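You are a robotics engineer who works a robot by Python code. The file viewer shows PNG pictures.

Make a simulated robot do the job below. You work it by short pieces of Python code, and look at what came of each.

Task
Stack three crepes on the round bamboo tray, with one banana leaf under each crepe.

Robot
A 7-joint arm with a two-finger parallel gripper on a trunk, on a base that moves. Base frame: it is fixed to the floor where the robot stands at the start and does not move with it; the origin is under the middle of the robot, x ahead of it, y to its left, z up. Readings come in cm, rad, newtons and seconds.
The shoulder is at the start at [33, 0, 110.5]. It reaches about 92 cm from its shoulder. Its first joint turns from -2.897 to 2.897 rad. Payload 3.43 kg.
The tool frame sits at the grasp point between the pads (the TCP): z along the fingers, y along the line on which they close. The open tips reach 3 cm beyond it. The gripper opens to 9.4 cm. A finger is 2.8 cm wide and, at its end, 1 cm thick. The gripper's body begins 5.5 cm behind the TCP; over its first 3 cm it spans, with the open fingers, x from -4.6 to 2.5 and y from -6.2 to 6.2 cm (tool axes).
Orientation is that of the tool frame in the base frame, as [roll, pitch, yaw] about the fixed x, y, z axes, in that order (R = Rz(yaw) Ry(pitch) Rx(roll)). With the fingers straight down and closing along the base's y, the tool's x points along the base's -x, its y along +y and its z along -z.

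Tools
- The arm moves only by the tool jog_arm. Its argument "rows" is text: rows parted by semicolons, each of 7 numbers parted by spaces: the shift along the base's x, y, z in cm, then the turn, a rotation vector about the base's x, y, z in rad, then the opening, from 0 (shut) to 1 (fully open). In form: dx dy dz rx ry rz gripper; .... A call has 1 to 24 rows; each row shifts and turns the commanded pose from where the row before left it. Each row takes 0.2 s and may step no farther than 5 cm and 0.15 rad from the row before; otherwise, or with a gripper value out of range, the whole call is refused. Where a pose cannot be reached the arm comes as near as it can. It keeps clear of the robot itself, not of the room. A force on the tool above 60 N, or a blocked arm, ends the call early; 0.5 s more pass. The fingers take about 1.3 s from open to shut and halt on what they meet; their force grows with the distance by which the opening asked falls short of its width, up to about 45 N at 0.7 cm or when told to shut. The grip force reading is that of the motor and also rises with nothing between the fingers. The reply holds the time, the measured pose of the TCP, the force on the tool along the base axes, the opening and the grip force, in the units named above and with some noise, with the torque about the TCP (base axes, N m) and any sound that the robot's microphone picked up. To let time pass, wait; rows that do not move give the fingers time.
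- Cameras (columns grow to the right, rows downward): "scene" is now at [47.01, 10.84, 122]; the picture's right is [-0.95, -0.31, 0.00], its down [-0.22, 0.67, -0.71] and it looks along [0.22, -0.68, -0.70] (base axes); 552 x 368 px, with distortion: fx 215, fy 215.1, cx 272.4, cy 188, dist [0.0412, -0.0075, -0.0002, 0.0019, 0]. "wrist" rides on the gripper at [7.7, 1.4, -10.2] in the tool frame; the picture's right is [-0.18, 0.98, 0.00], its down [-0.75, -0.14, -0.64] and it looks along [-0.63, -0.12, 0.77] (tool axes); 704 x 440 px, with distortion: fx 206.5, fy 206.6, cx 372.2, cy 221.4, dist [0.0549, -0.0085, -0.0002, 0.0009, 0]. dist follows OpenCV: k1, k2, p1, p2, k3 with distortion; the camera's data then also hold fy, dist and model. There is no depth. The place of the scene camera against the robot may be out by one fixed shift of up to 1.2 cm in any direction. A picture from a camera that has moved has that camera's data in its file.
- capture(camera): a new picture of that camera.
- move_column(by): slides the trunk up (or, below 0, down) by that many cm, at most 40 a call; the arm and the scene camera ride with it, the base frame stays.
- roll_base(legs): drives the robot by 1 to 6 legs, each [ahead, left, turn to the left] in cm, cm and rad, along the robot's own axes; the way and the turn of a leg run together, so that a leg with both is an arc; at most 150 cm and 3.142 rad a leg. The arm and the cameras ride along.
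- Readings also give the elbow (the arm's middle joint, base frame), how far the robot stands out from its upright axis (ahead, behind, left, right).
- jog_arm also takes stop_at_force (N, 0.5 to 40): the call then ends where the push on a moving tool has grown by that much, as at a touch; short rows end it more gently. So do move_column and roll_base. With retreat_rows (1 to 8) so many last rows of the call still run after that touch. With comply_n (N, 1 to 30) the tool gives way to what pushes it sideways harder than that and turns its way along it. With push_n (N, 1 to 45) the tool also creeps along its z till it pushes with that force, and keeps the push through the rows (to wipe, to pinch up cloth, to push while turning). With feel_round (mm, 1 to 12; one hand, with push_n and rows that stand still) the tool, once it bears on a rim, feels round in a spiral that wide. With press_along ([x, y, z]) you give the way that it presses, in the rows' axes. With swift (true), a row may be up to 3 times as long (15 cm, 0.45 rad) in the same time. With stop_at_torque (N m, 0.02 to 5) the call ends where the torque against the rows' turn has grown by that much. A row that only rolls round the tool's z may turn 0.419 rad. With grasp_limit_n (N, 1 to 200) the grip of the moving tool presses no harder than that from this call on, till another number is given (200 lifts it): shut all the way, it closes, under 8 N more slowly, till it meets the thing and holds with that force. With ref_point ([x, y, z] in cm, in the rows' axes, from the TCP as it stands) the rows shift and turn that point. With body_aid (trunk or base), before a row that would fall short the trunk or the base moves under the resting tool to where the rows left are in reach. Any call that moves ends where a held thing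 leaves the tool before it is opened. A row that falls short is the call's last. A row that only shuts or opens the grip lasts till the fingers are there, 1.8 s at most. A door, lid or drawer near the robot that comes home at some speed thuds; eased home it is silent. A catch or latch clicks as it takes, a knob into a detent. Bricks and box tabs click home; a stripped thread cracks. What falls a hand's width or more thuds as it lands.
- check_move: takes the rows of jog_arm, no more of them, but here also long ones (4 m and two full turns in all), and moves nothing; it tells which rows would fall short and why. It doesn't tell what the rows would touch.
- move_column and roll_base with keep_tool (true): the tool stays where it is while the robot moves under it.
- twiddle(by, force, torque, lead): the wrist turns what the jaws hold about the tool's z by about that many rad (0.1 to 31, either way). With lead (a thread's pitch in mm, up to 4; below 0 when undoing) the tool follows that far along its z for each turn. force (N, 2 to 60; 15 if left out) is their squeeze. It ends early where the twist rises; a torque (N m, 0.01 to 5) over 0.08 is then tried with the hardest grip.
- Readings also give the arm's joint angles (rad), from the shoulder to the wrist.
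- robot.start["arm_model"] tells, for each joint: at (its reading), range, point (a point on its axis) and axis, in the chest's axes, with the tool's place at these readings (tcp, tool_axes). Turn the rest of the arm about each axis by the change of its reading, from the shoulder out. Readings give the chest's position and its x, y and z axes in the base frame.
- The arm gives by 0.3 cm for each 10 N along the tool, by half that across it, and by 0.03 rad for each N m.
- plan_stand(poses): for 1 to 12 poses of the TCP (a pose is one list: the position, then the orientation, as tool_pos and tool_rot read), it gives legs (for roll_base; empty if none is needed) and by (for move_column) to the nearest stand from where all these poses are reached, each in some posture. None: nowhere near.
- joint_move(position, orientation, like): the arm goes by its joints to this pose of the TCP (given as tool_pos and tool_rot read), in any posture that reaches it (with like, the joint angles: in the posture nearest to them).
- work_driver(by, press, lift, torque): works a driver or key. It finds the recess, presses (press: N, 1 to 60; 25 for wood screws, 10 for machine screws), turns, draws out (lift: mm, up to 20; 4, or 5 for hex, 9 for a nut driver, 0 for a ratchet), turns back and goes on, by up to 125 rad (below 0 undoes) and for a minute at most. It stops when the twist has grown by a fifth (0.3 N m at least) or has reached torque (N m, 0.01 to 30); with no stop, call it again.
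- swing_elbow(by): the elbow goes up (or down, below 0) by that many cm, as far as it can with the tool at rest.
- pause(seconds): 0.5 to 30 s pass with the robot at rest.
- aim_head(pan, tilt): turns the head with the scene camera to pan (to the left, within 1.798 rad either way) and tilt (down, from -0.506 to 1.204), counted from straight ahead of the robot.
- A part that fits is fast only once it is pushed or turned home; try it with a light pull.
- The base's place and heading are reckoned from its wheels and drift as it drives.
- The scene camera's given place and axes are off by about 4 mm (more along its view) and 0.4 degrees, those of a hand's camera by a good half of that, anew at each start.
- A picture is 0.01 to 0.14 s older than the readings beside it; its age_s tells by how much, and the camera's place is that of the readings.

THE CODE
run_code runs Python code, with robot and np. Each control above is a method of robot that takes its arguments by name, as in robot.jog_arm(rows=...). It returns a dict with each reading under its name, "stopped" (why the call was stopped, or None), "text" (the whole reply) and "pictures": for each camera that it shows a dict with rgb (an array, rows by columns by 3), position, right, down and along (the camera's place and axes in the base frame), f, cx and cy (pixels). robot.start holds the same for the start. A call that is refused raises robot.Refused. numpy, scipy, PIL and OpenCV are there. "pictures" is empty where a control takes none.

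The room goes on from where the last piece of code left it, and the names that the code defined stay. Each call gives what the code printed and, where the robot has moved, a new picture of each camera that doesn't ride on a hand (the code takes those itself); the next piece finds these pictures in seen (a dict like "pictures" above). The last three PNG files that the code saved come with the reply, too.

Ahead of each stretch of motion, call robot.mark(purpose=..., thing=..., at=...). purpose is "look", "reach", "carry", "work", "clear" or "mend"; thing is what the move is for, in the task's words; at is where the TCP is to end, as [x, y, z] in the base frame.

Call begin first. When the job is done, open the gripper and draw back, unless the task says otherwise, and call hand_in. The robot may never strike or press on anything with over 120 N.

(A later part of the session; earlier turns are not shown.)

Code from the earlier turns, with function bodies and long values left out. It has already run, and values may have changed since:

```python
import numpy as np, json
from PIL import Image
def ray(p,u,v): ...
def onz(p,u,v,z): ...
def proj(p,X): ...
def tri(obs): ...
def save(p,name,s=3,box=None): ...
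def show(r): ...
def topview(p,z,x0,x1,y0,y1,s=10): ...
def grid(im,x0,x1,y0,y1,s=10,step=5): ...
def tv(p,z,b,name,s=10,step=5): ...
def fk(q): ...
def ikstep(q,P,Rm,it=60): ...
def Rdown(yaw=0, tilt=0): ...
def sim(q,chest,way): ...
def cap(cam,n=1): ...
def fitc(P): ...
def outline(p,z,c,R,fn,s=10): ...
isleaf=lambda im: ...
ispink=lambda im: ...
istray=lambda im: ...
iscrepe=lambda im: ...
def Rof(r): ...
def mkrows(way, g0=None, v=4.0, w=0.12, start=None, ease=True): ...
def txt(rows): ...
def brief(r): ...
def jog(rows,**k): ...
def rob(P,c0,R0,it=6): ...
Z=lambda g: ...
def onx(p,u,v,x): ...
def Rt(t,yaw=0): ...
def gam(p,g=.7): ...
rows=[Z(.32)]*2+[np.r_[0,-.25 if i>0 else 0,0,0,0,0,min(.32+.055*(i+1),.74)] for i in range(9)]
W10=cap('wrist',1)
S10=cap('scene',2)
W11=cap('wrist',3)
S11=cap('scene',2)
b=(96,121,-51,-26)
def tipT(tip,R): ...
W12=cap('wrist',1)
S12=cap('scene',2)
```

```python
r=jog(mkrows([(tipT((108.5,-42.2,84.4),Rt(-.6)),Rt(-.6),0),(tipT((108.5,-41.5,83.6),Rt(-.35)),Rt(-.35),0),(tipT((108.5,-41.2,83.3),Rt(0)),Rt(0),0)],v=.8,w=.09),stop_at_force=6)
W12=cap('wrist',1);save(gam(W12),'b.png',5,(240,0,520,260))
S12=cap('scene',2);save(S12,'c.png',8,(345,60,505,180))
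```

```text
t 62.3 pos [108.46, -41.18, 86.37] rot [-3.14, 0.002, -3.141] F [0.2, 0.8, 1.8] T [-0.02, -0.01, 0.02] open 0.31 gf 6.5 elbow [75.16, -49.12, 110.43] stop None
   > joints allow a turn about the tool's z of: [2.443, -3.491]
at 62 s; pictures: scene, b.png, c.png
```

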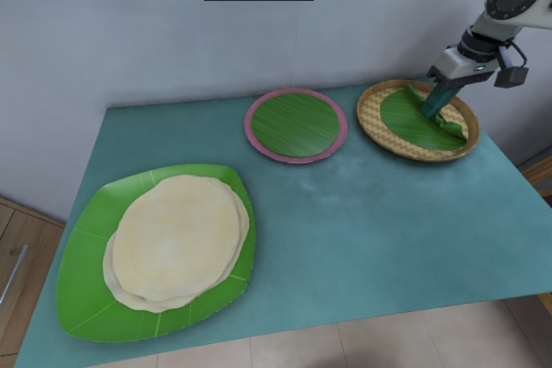

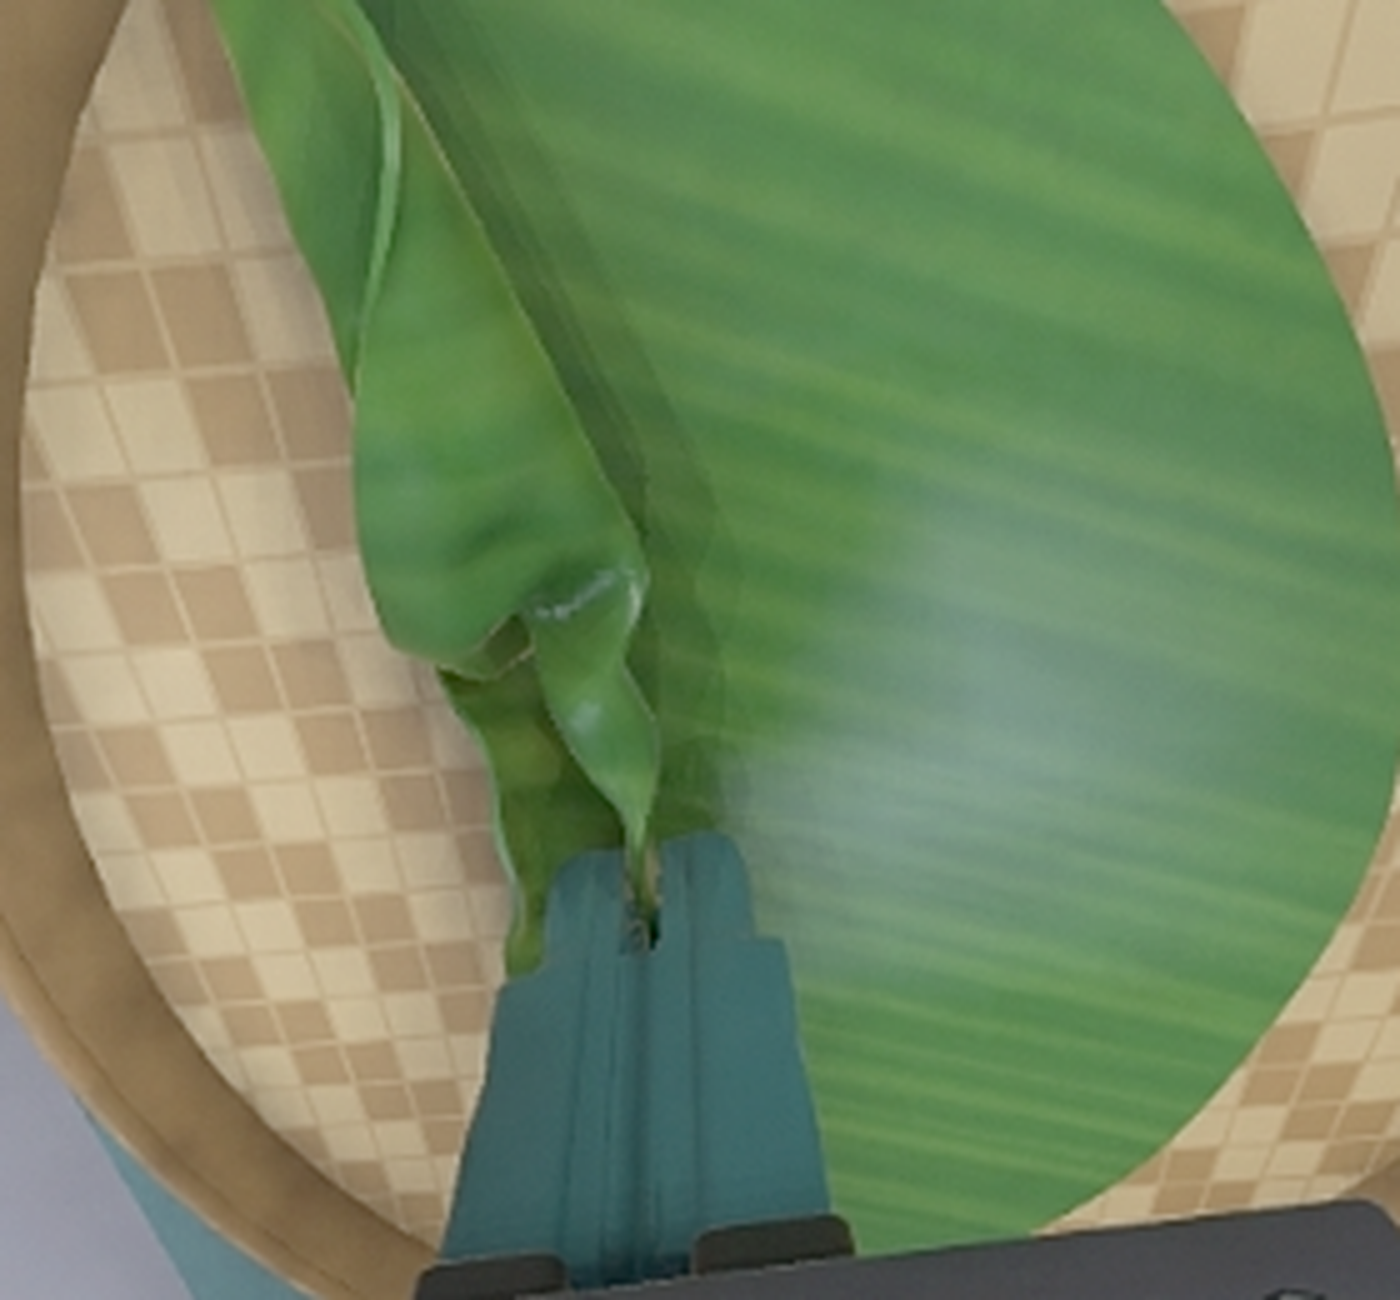

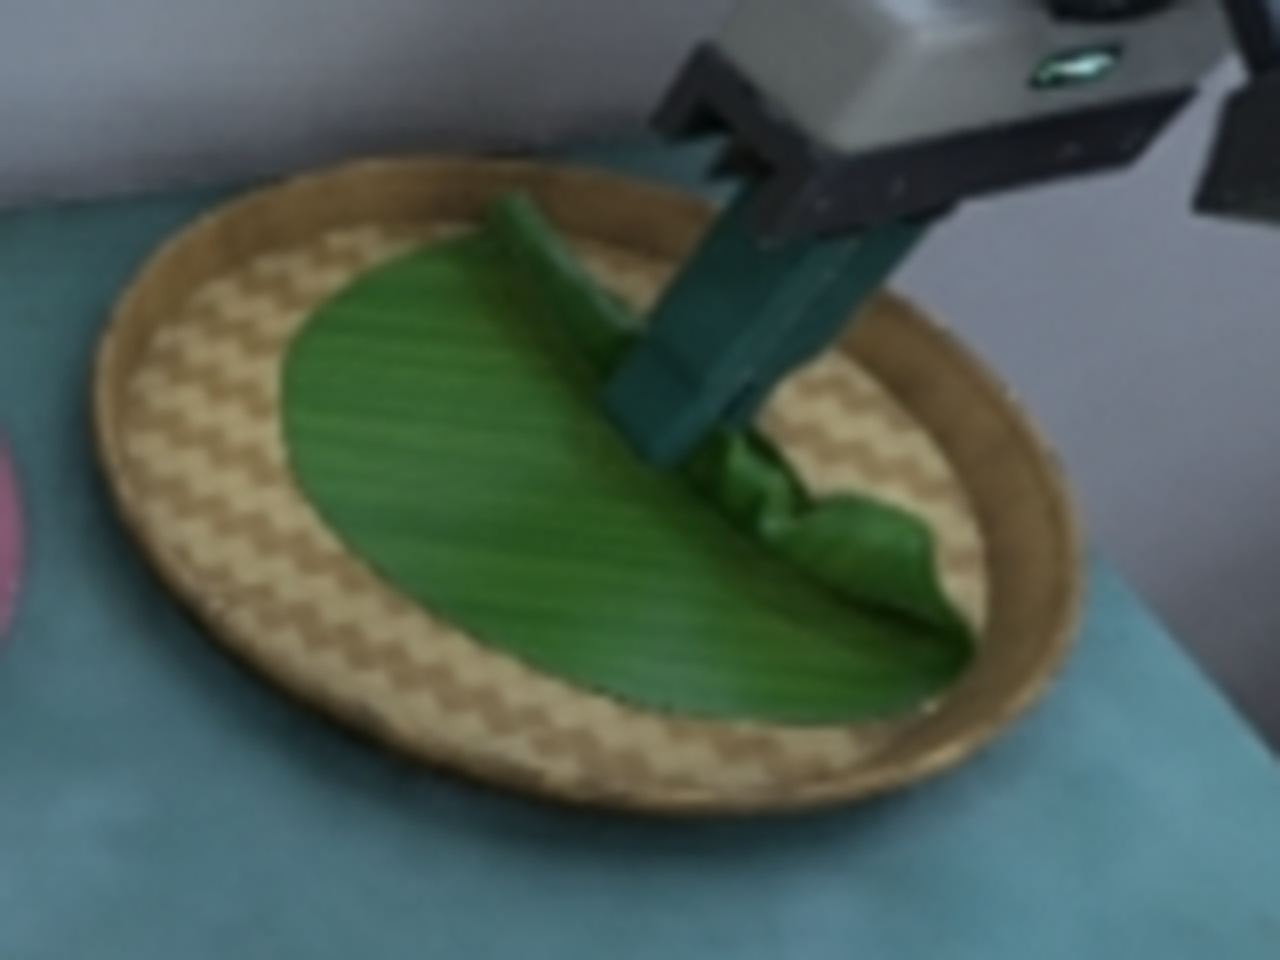

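```python
r=jog(mkrows([(tipT((108.4,-44.2,83.6),Rt(.2)),Rt(.2),0)],v=.7,w=.06))
W12=cap('wrist',1);save(gam(W12),'b.png',5,(240,0,520,260))
S12=cap('scene',2);save(S12,'c.png',8,(345,60,505,180))
```

```text
t 64.3 pos [108.35, -44.75, 86.34] rot [2.941, -0.005, 3.141] F [0.2, 0.3, 1.8] T [0.02, -0.02, 0.01] open 0.32 gf 6.5 elbow [74.49, -49.49, 108.56] stop None
   > joints allow a turn about the tool's z of: [2.967, -3.316]
at 64 s; pictures: scene, b.png, c.png
```

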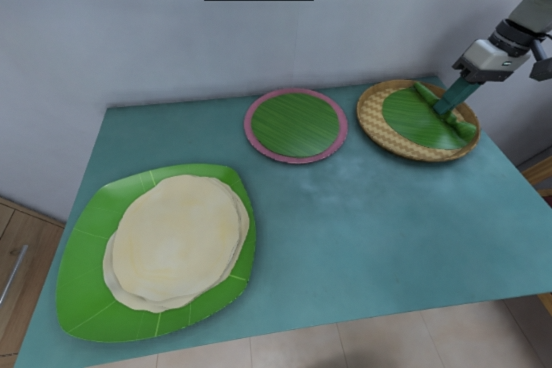

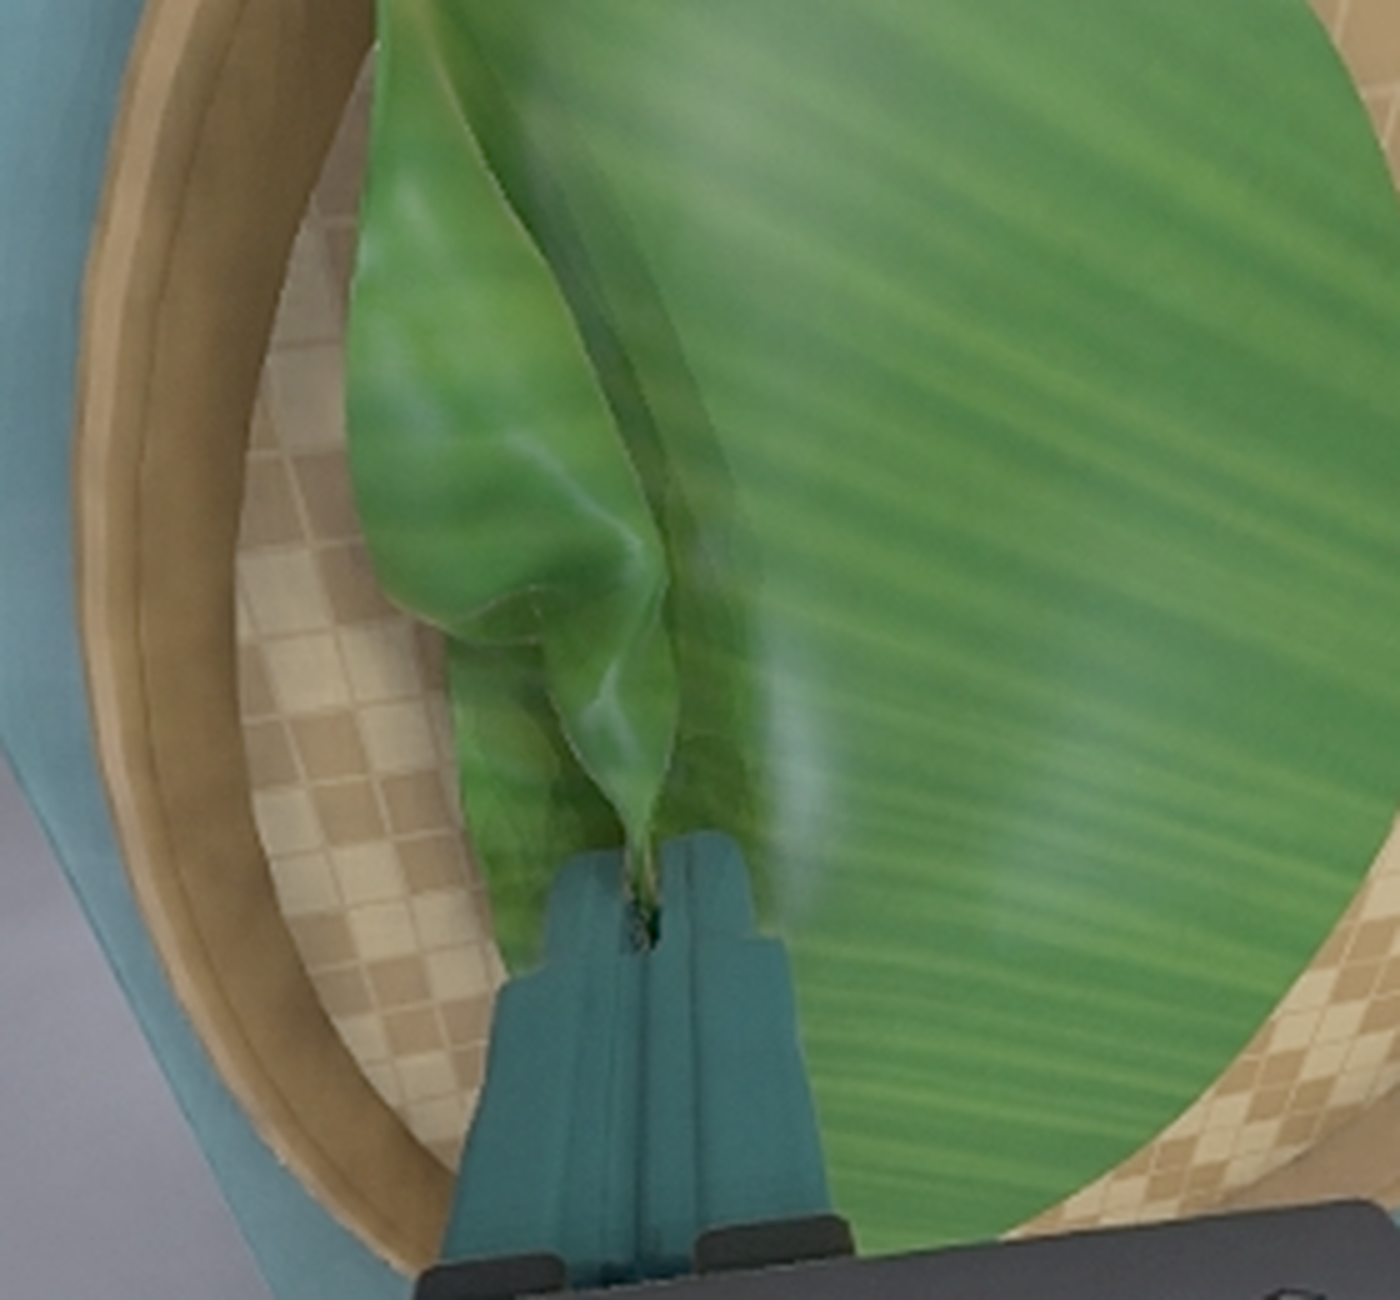

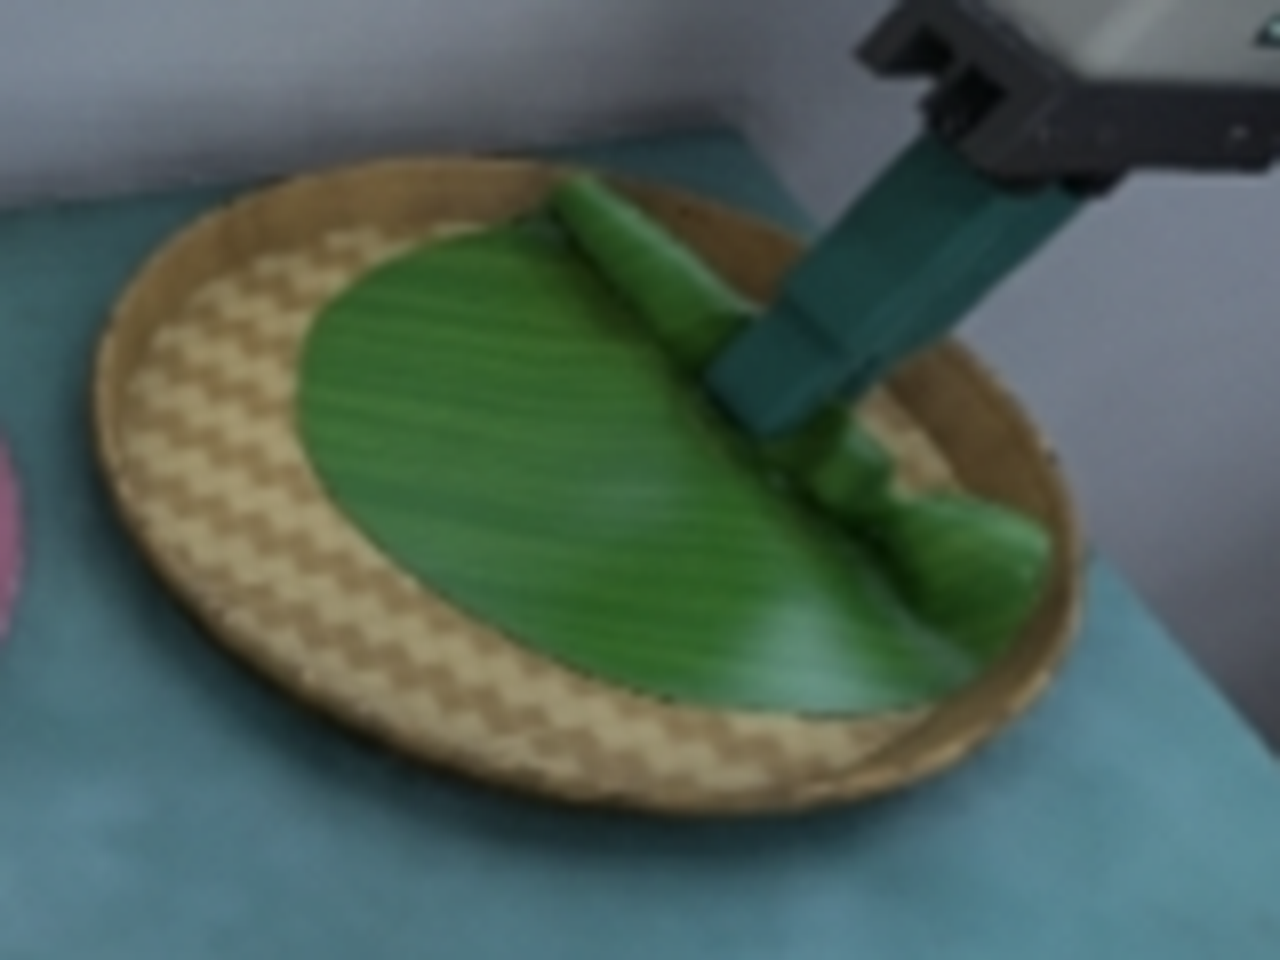

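```python
print('flap end',[onz(W12,240+u/5,v/5,82.7).round(1) for u,v in [(447,680),(465,820),(505,970)]])
P,_=outline(W12,82.6,(108,-38),13,isleaf);print('tail',P[P[:,1].argmax()])
r=jog(mkrows([(tipT((108.4,-44.1,83.2),Rt(-.04)),Rt(-.04),0)],v=.7,w=.08),stop_at_force=4)
rows=[Z(0)]*3+[np.r_[0,.1,0,0,0,0,g] for g in (.06,.12,.18,.24,.30,.36)]+[Z(.36)]*2
r=jog(rows,push_n=4)
W12=cap('wrist',1);save(gam(W12),'b.png',5,(240,0,520,260))
S12=cap('scene',2);save(S12,'c.png',8,(345,60,505,180))
```

```text
flap end [array([104.4, -46.1,  82.7]), array([106.1, -46.4,  82.7]), array([108.5, -46.6,  82.7])]
tail [110.1 -31.9]
t 65.8 pos [108.41, -44.05, 86.47] rot [-3.1, -0.004, 3.141] F [-0.7, 0.0, 3.3] T [-0.01, 0.03, 0.04] open 0.32 gf 5.7 elbow [74.83, -49.27, 110.68] stop None
   > joints allow a turn about the tool's z of: [2.443, -3.491]
t 74.2 pos [108.37, -43.46, 85.71] rot [-3.101, 0.002, 3.138] F [-0.1, -1.4, 3.5] T [0.04, 0.0, 0.02] open 3.41 gf 0.1 elbow [74.9, -49.22, 110.13] stop None
   > mean force: [0.21, -1.51, 3.85]
   > joints allow a turn about the tool's z of: [2.443, -3.491]
at 74 s; pictures: scene, b.png, c.png
```

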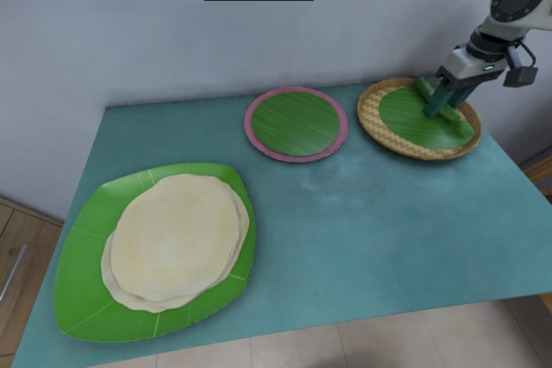

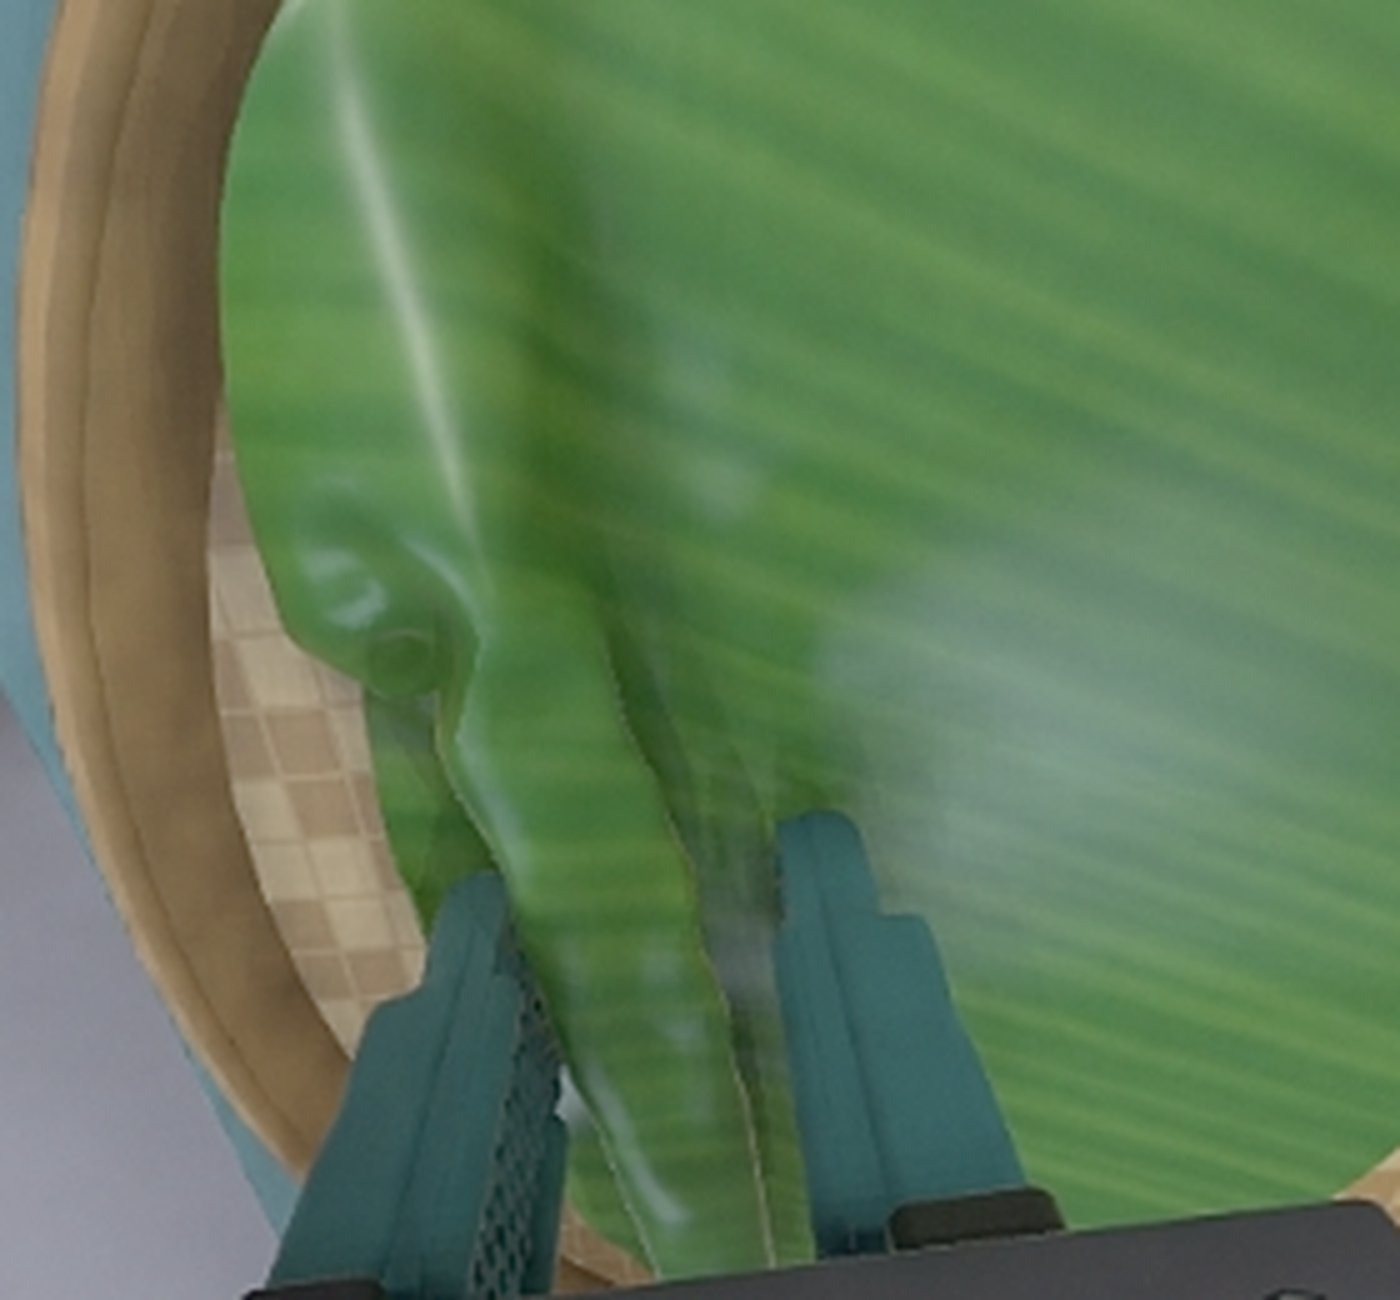

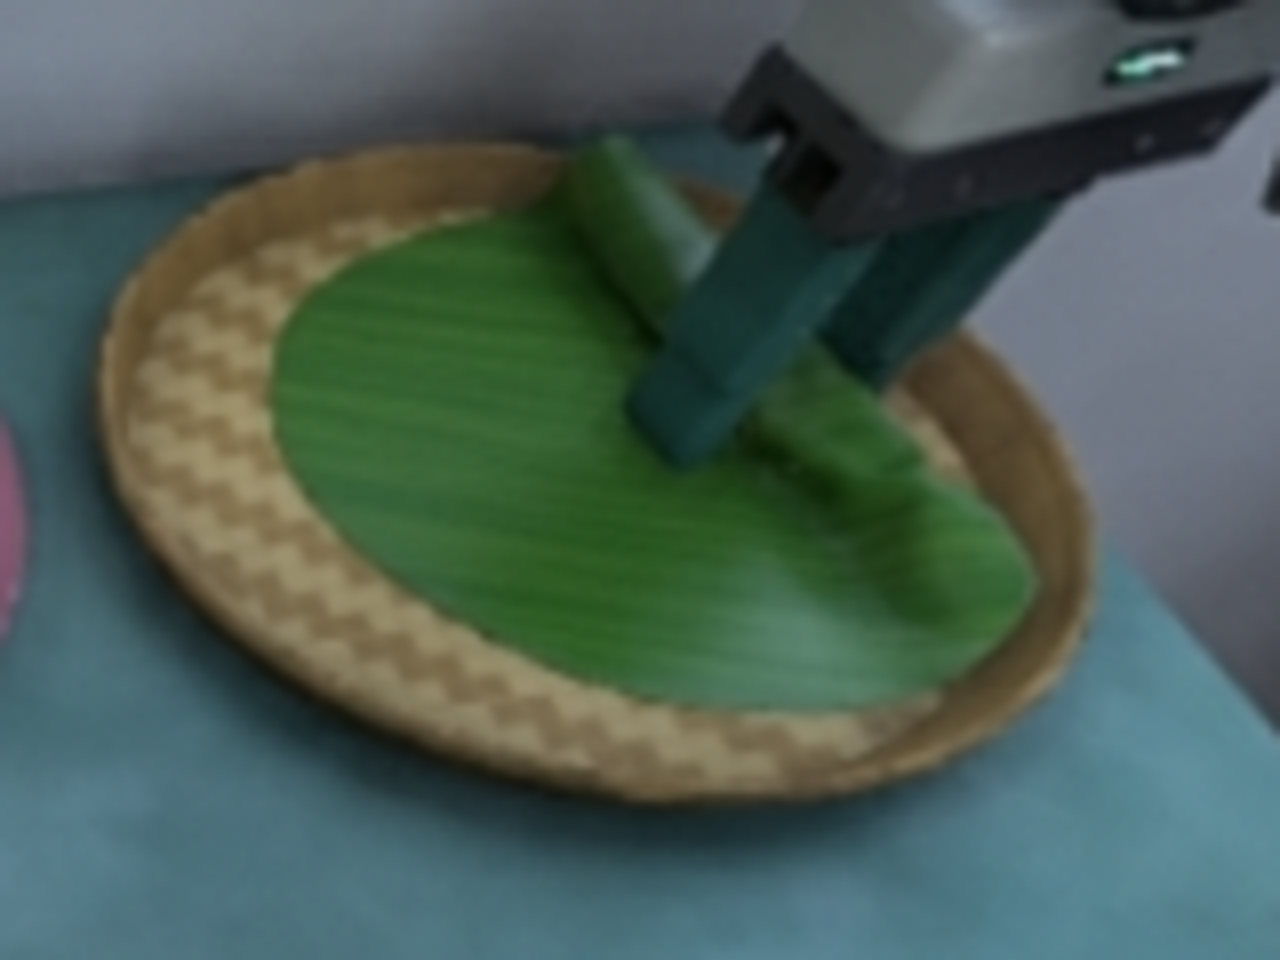

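```python
r=jog([np.r_[0,-.06,0,.024,0,0,.36]]*2+[Z(.36)]*3,push_n=5)
rows=[np.r_[0,.15,0,0,0,0,g] for g in (.42,.48,.54,.60,.66,.72)]+[Z(.72)]*2
r=jog(rows,push_n=5)
W12=cap('wrist',1);save(gam(W12),'b.png',5,(240,0,520,260))
S12=cap('scene',2);save(S12,'c.png',8,(345,60,505,180))
print(rob(outline(S12,84.5,(108.8,-37.7),16,istray)[0],(108.8,-37.7),13))
```

```text
t 75.4 pos [108.46, -43.61, 85.78] rot [3.138, 0.003, -3.139] F [0.7, -1.2, 5.5] T [-0.11, 0.02, 0.05] open 3.41 gf 0.0 elbow [74.69, -49.32, 109.77] stop None
   > mean force: [0.01, -0.56, 4.44]
   > joints allow a turn about the tool's z of: [2.443, -3.316]
t 77.2 pos [108.45, -42.74, 85.67] rot [-3.14, 0.0, -3.139] F [-0.7, 0.0, 5.2] T [-0.04, 0.05, -0.02] open 6.75 gf 0.0 elbow [74.94, -49.38, 109.83] stop None
   > mean force: [-1.02, -1.23, 4.98]
   > joints allow a turn about the tool's z of: [2.443, -3.491]
(array([108.75, -37.62]), 12.92, 0.14, 477)
at 77 s; pictures: scene, b.png, c.png
```

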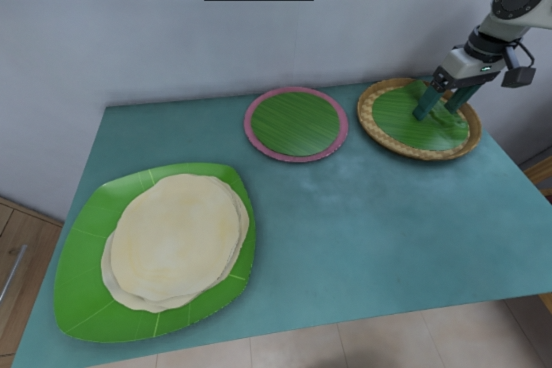

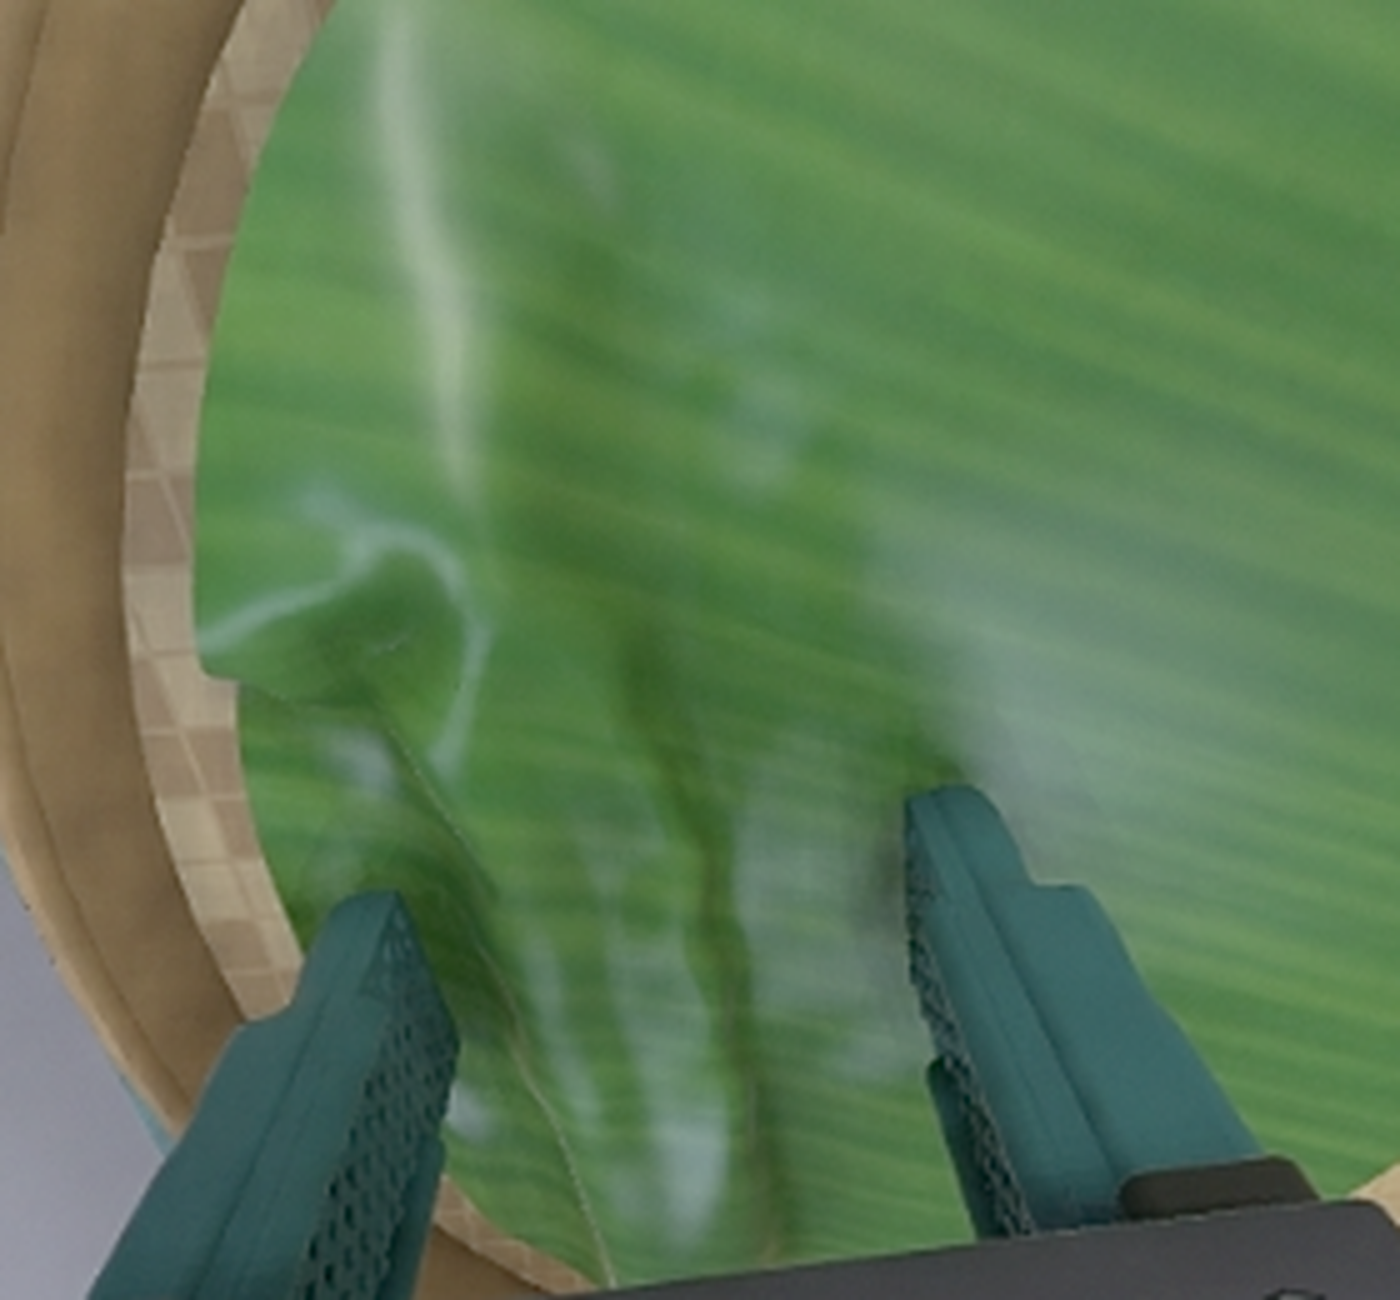

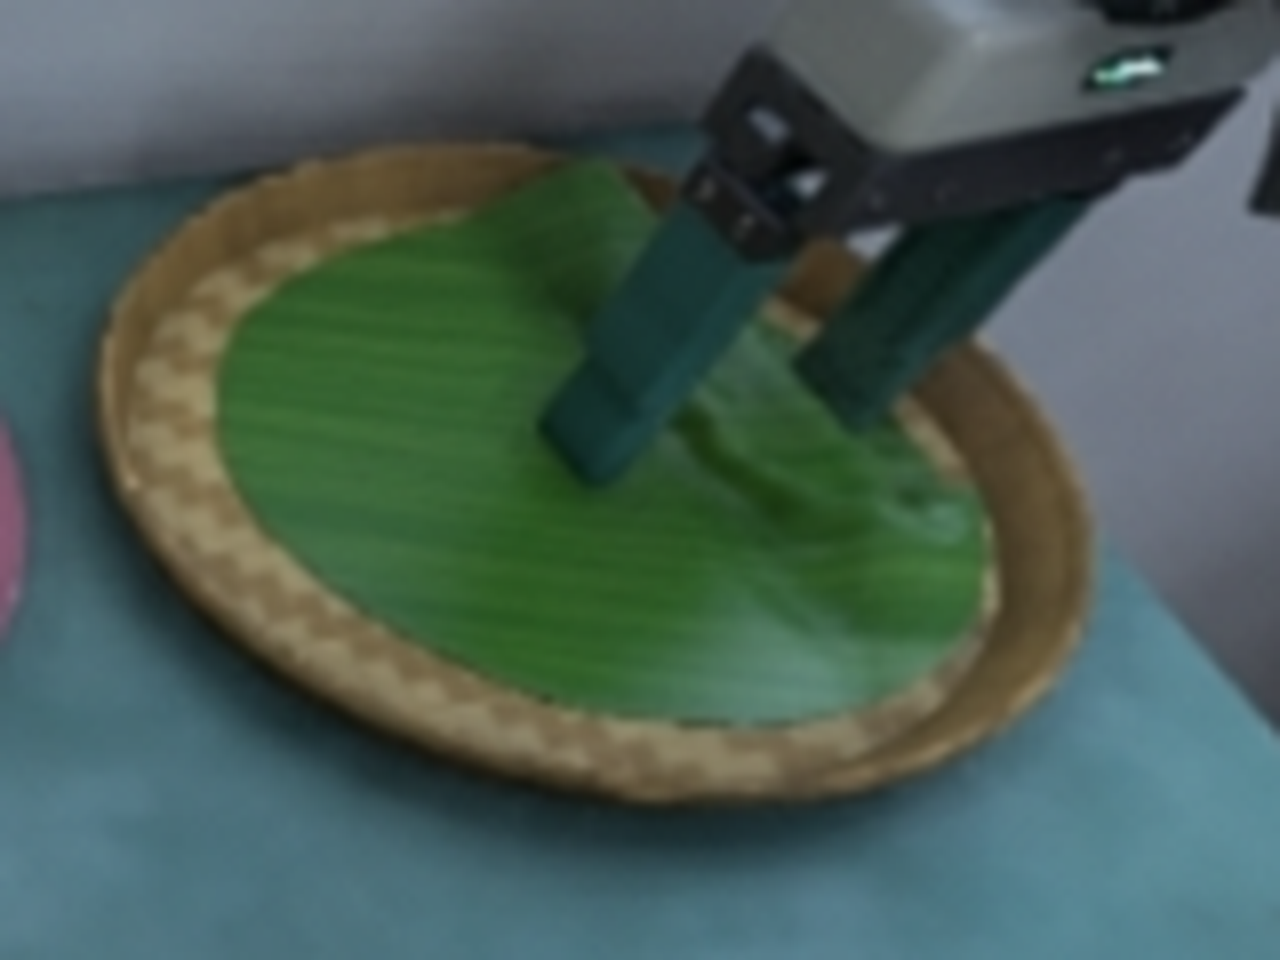

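```python
P,_=outline(W12,82.6,(108,-38),13,isleaf);print('tail',P[P[:,1].argmax()],P[P[:,1].argmin()])
rows=[np.r_[0,.22,0,0,0,0,g] for g in (.78,.83,.88,.92)]+[Z(.92)]*2
r=jog(rows,push_n=6)
W12=cap('wrist',1);save(gam(W12),'a.png',4,(240,0,560,260))
robot.mark(purpose='clear',thing='banana leaf',at=[107.5,-40,92])
r=jog(mkrows([((108.3,-41.7,88.5),Rt(0),.92),((107.0,-39.5,93),Rt(0),.92)],v=1.8))
W13=cap('wrist',1);save(gam(W13),'b.png',4,(240,0,600,260))
S13=cap('scene',2);save(S13,'c.png',8,(345,60,505,180))
```

```text
tail [109.9 -29.1] [106.6 -48.1]
t 78.6 pos [108.5, -41.96, 85.58] rot [3.139, 0.005, -3.141] F [0.2, -2.5, 5.4] T [-0.24, 0.02, 0.01] open 8.64 gf 0.5 elbow [74.78, -49.56, 109.33] stop None
   > mean force: [0.11, -2.7, 5.31]
   > joints allow a turn about the tool's z of: [2.443, -3.491]
t 80.2 pos [106.96, -39.22, 92.85] rot [3.139, -0.003, 3.141] F [-0.4, -0.2, 0.2] T [0.0, 0.0, 0.0] open 8.63 gf 0.0 elbow [74.04, -49.22, 113.69] stop None
   > joints allow a turn about the tool's z of: [2.443, -3.491]
at 80 s; pictures: scene, a.png, b.png, c.png
```

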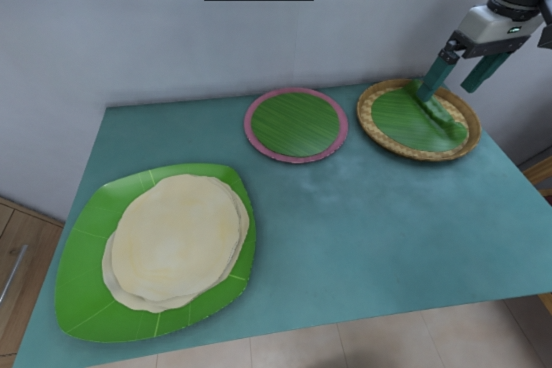

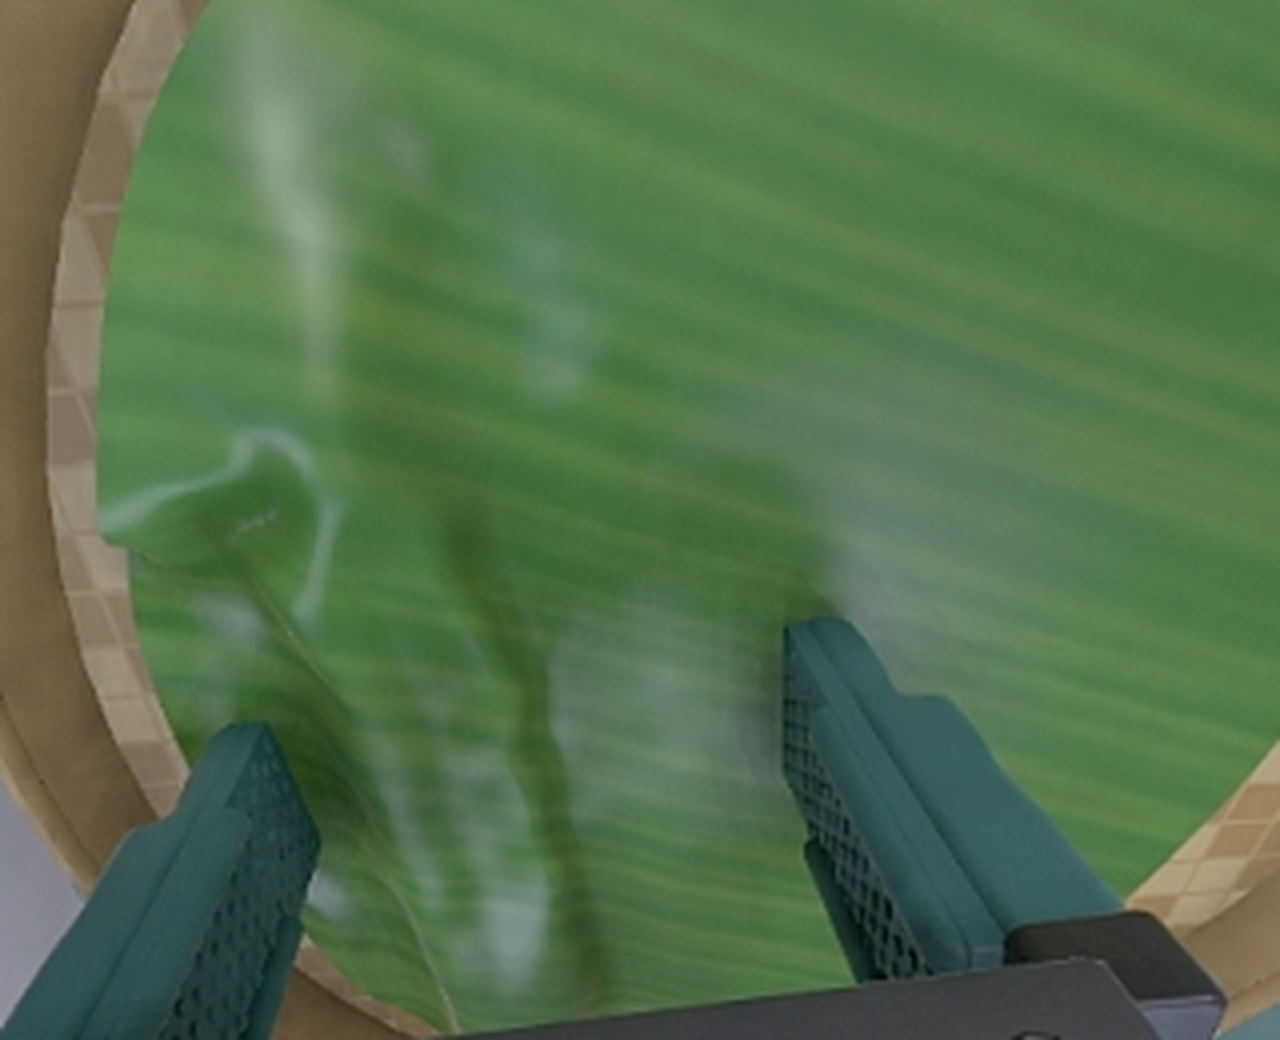

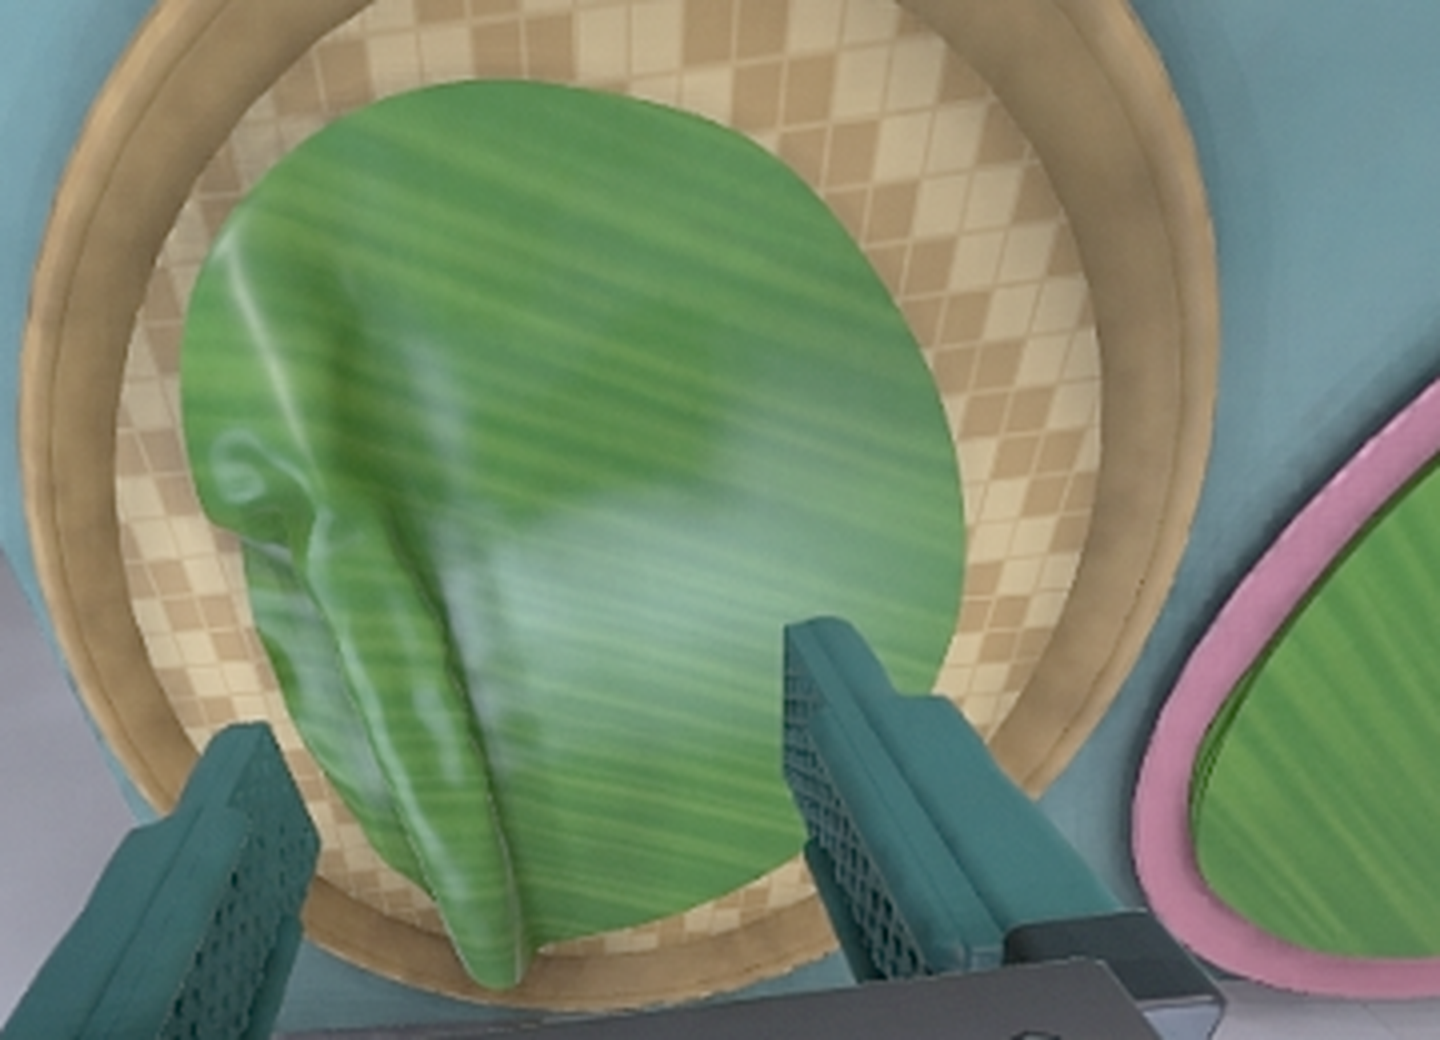

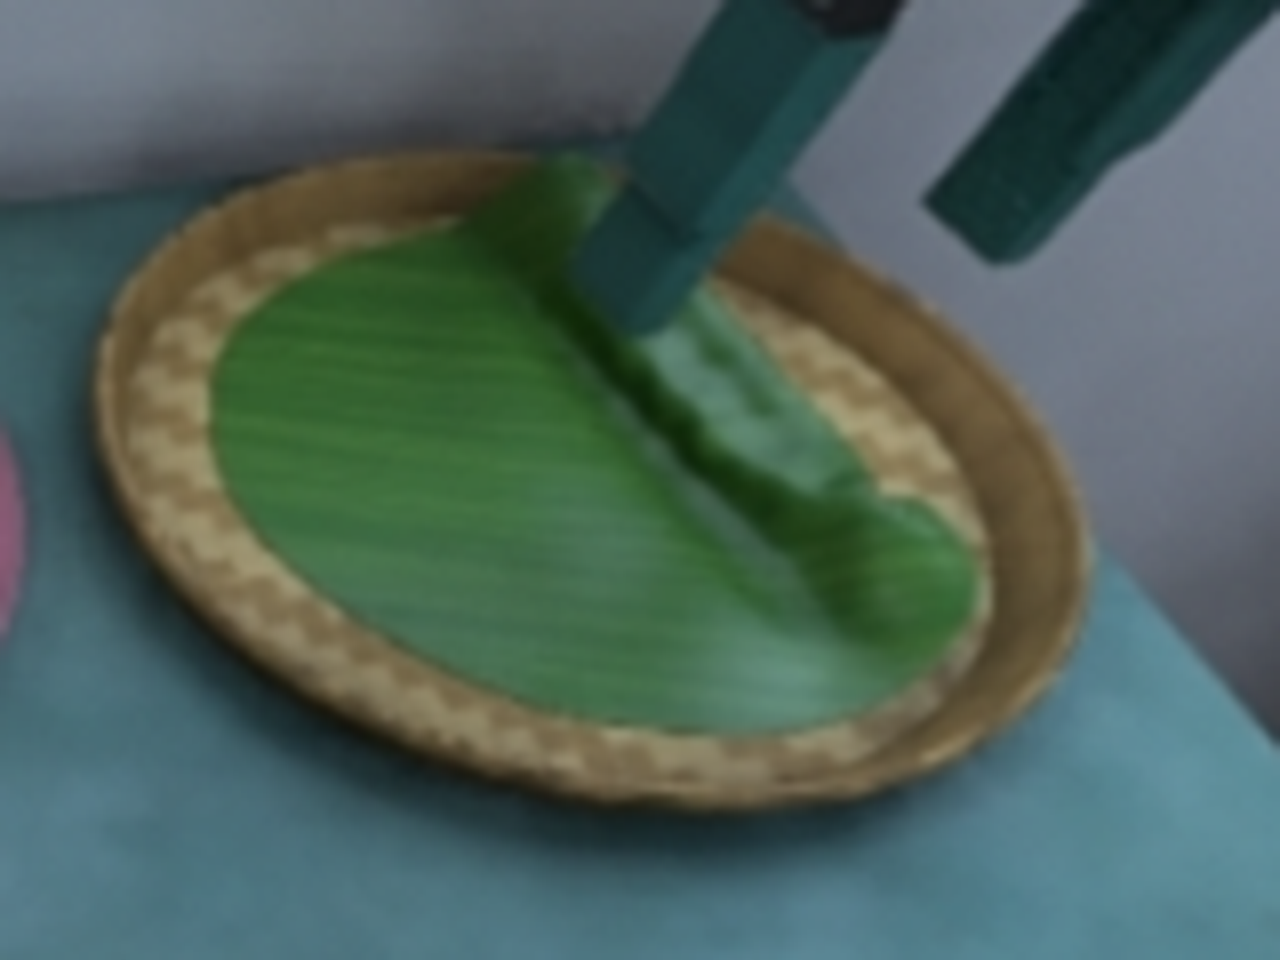

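```python
b=(96,121,-51,-26)
Image.fromarray(np.hstack([grid(topview(W13,z,*b,30),*b,30,1) for z in (82.6,84.7)])).save('a.png')
P,A=outline(W13,82.6,(108,-38),13,isleaf);print(A,P.min(0),P.max(0))
save(gam(W13),'b.png',10,(270,90,390,260))
```

```text
273.085 [ 97.9 -46.3] [120.4 -29. ]
at 80 s; pictures: a.png, b.png
```

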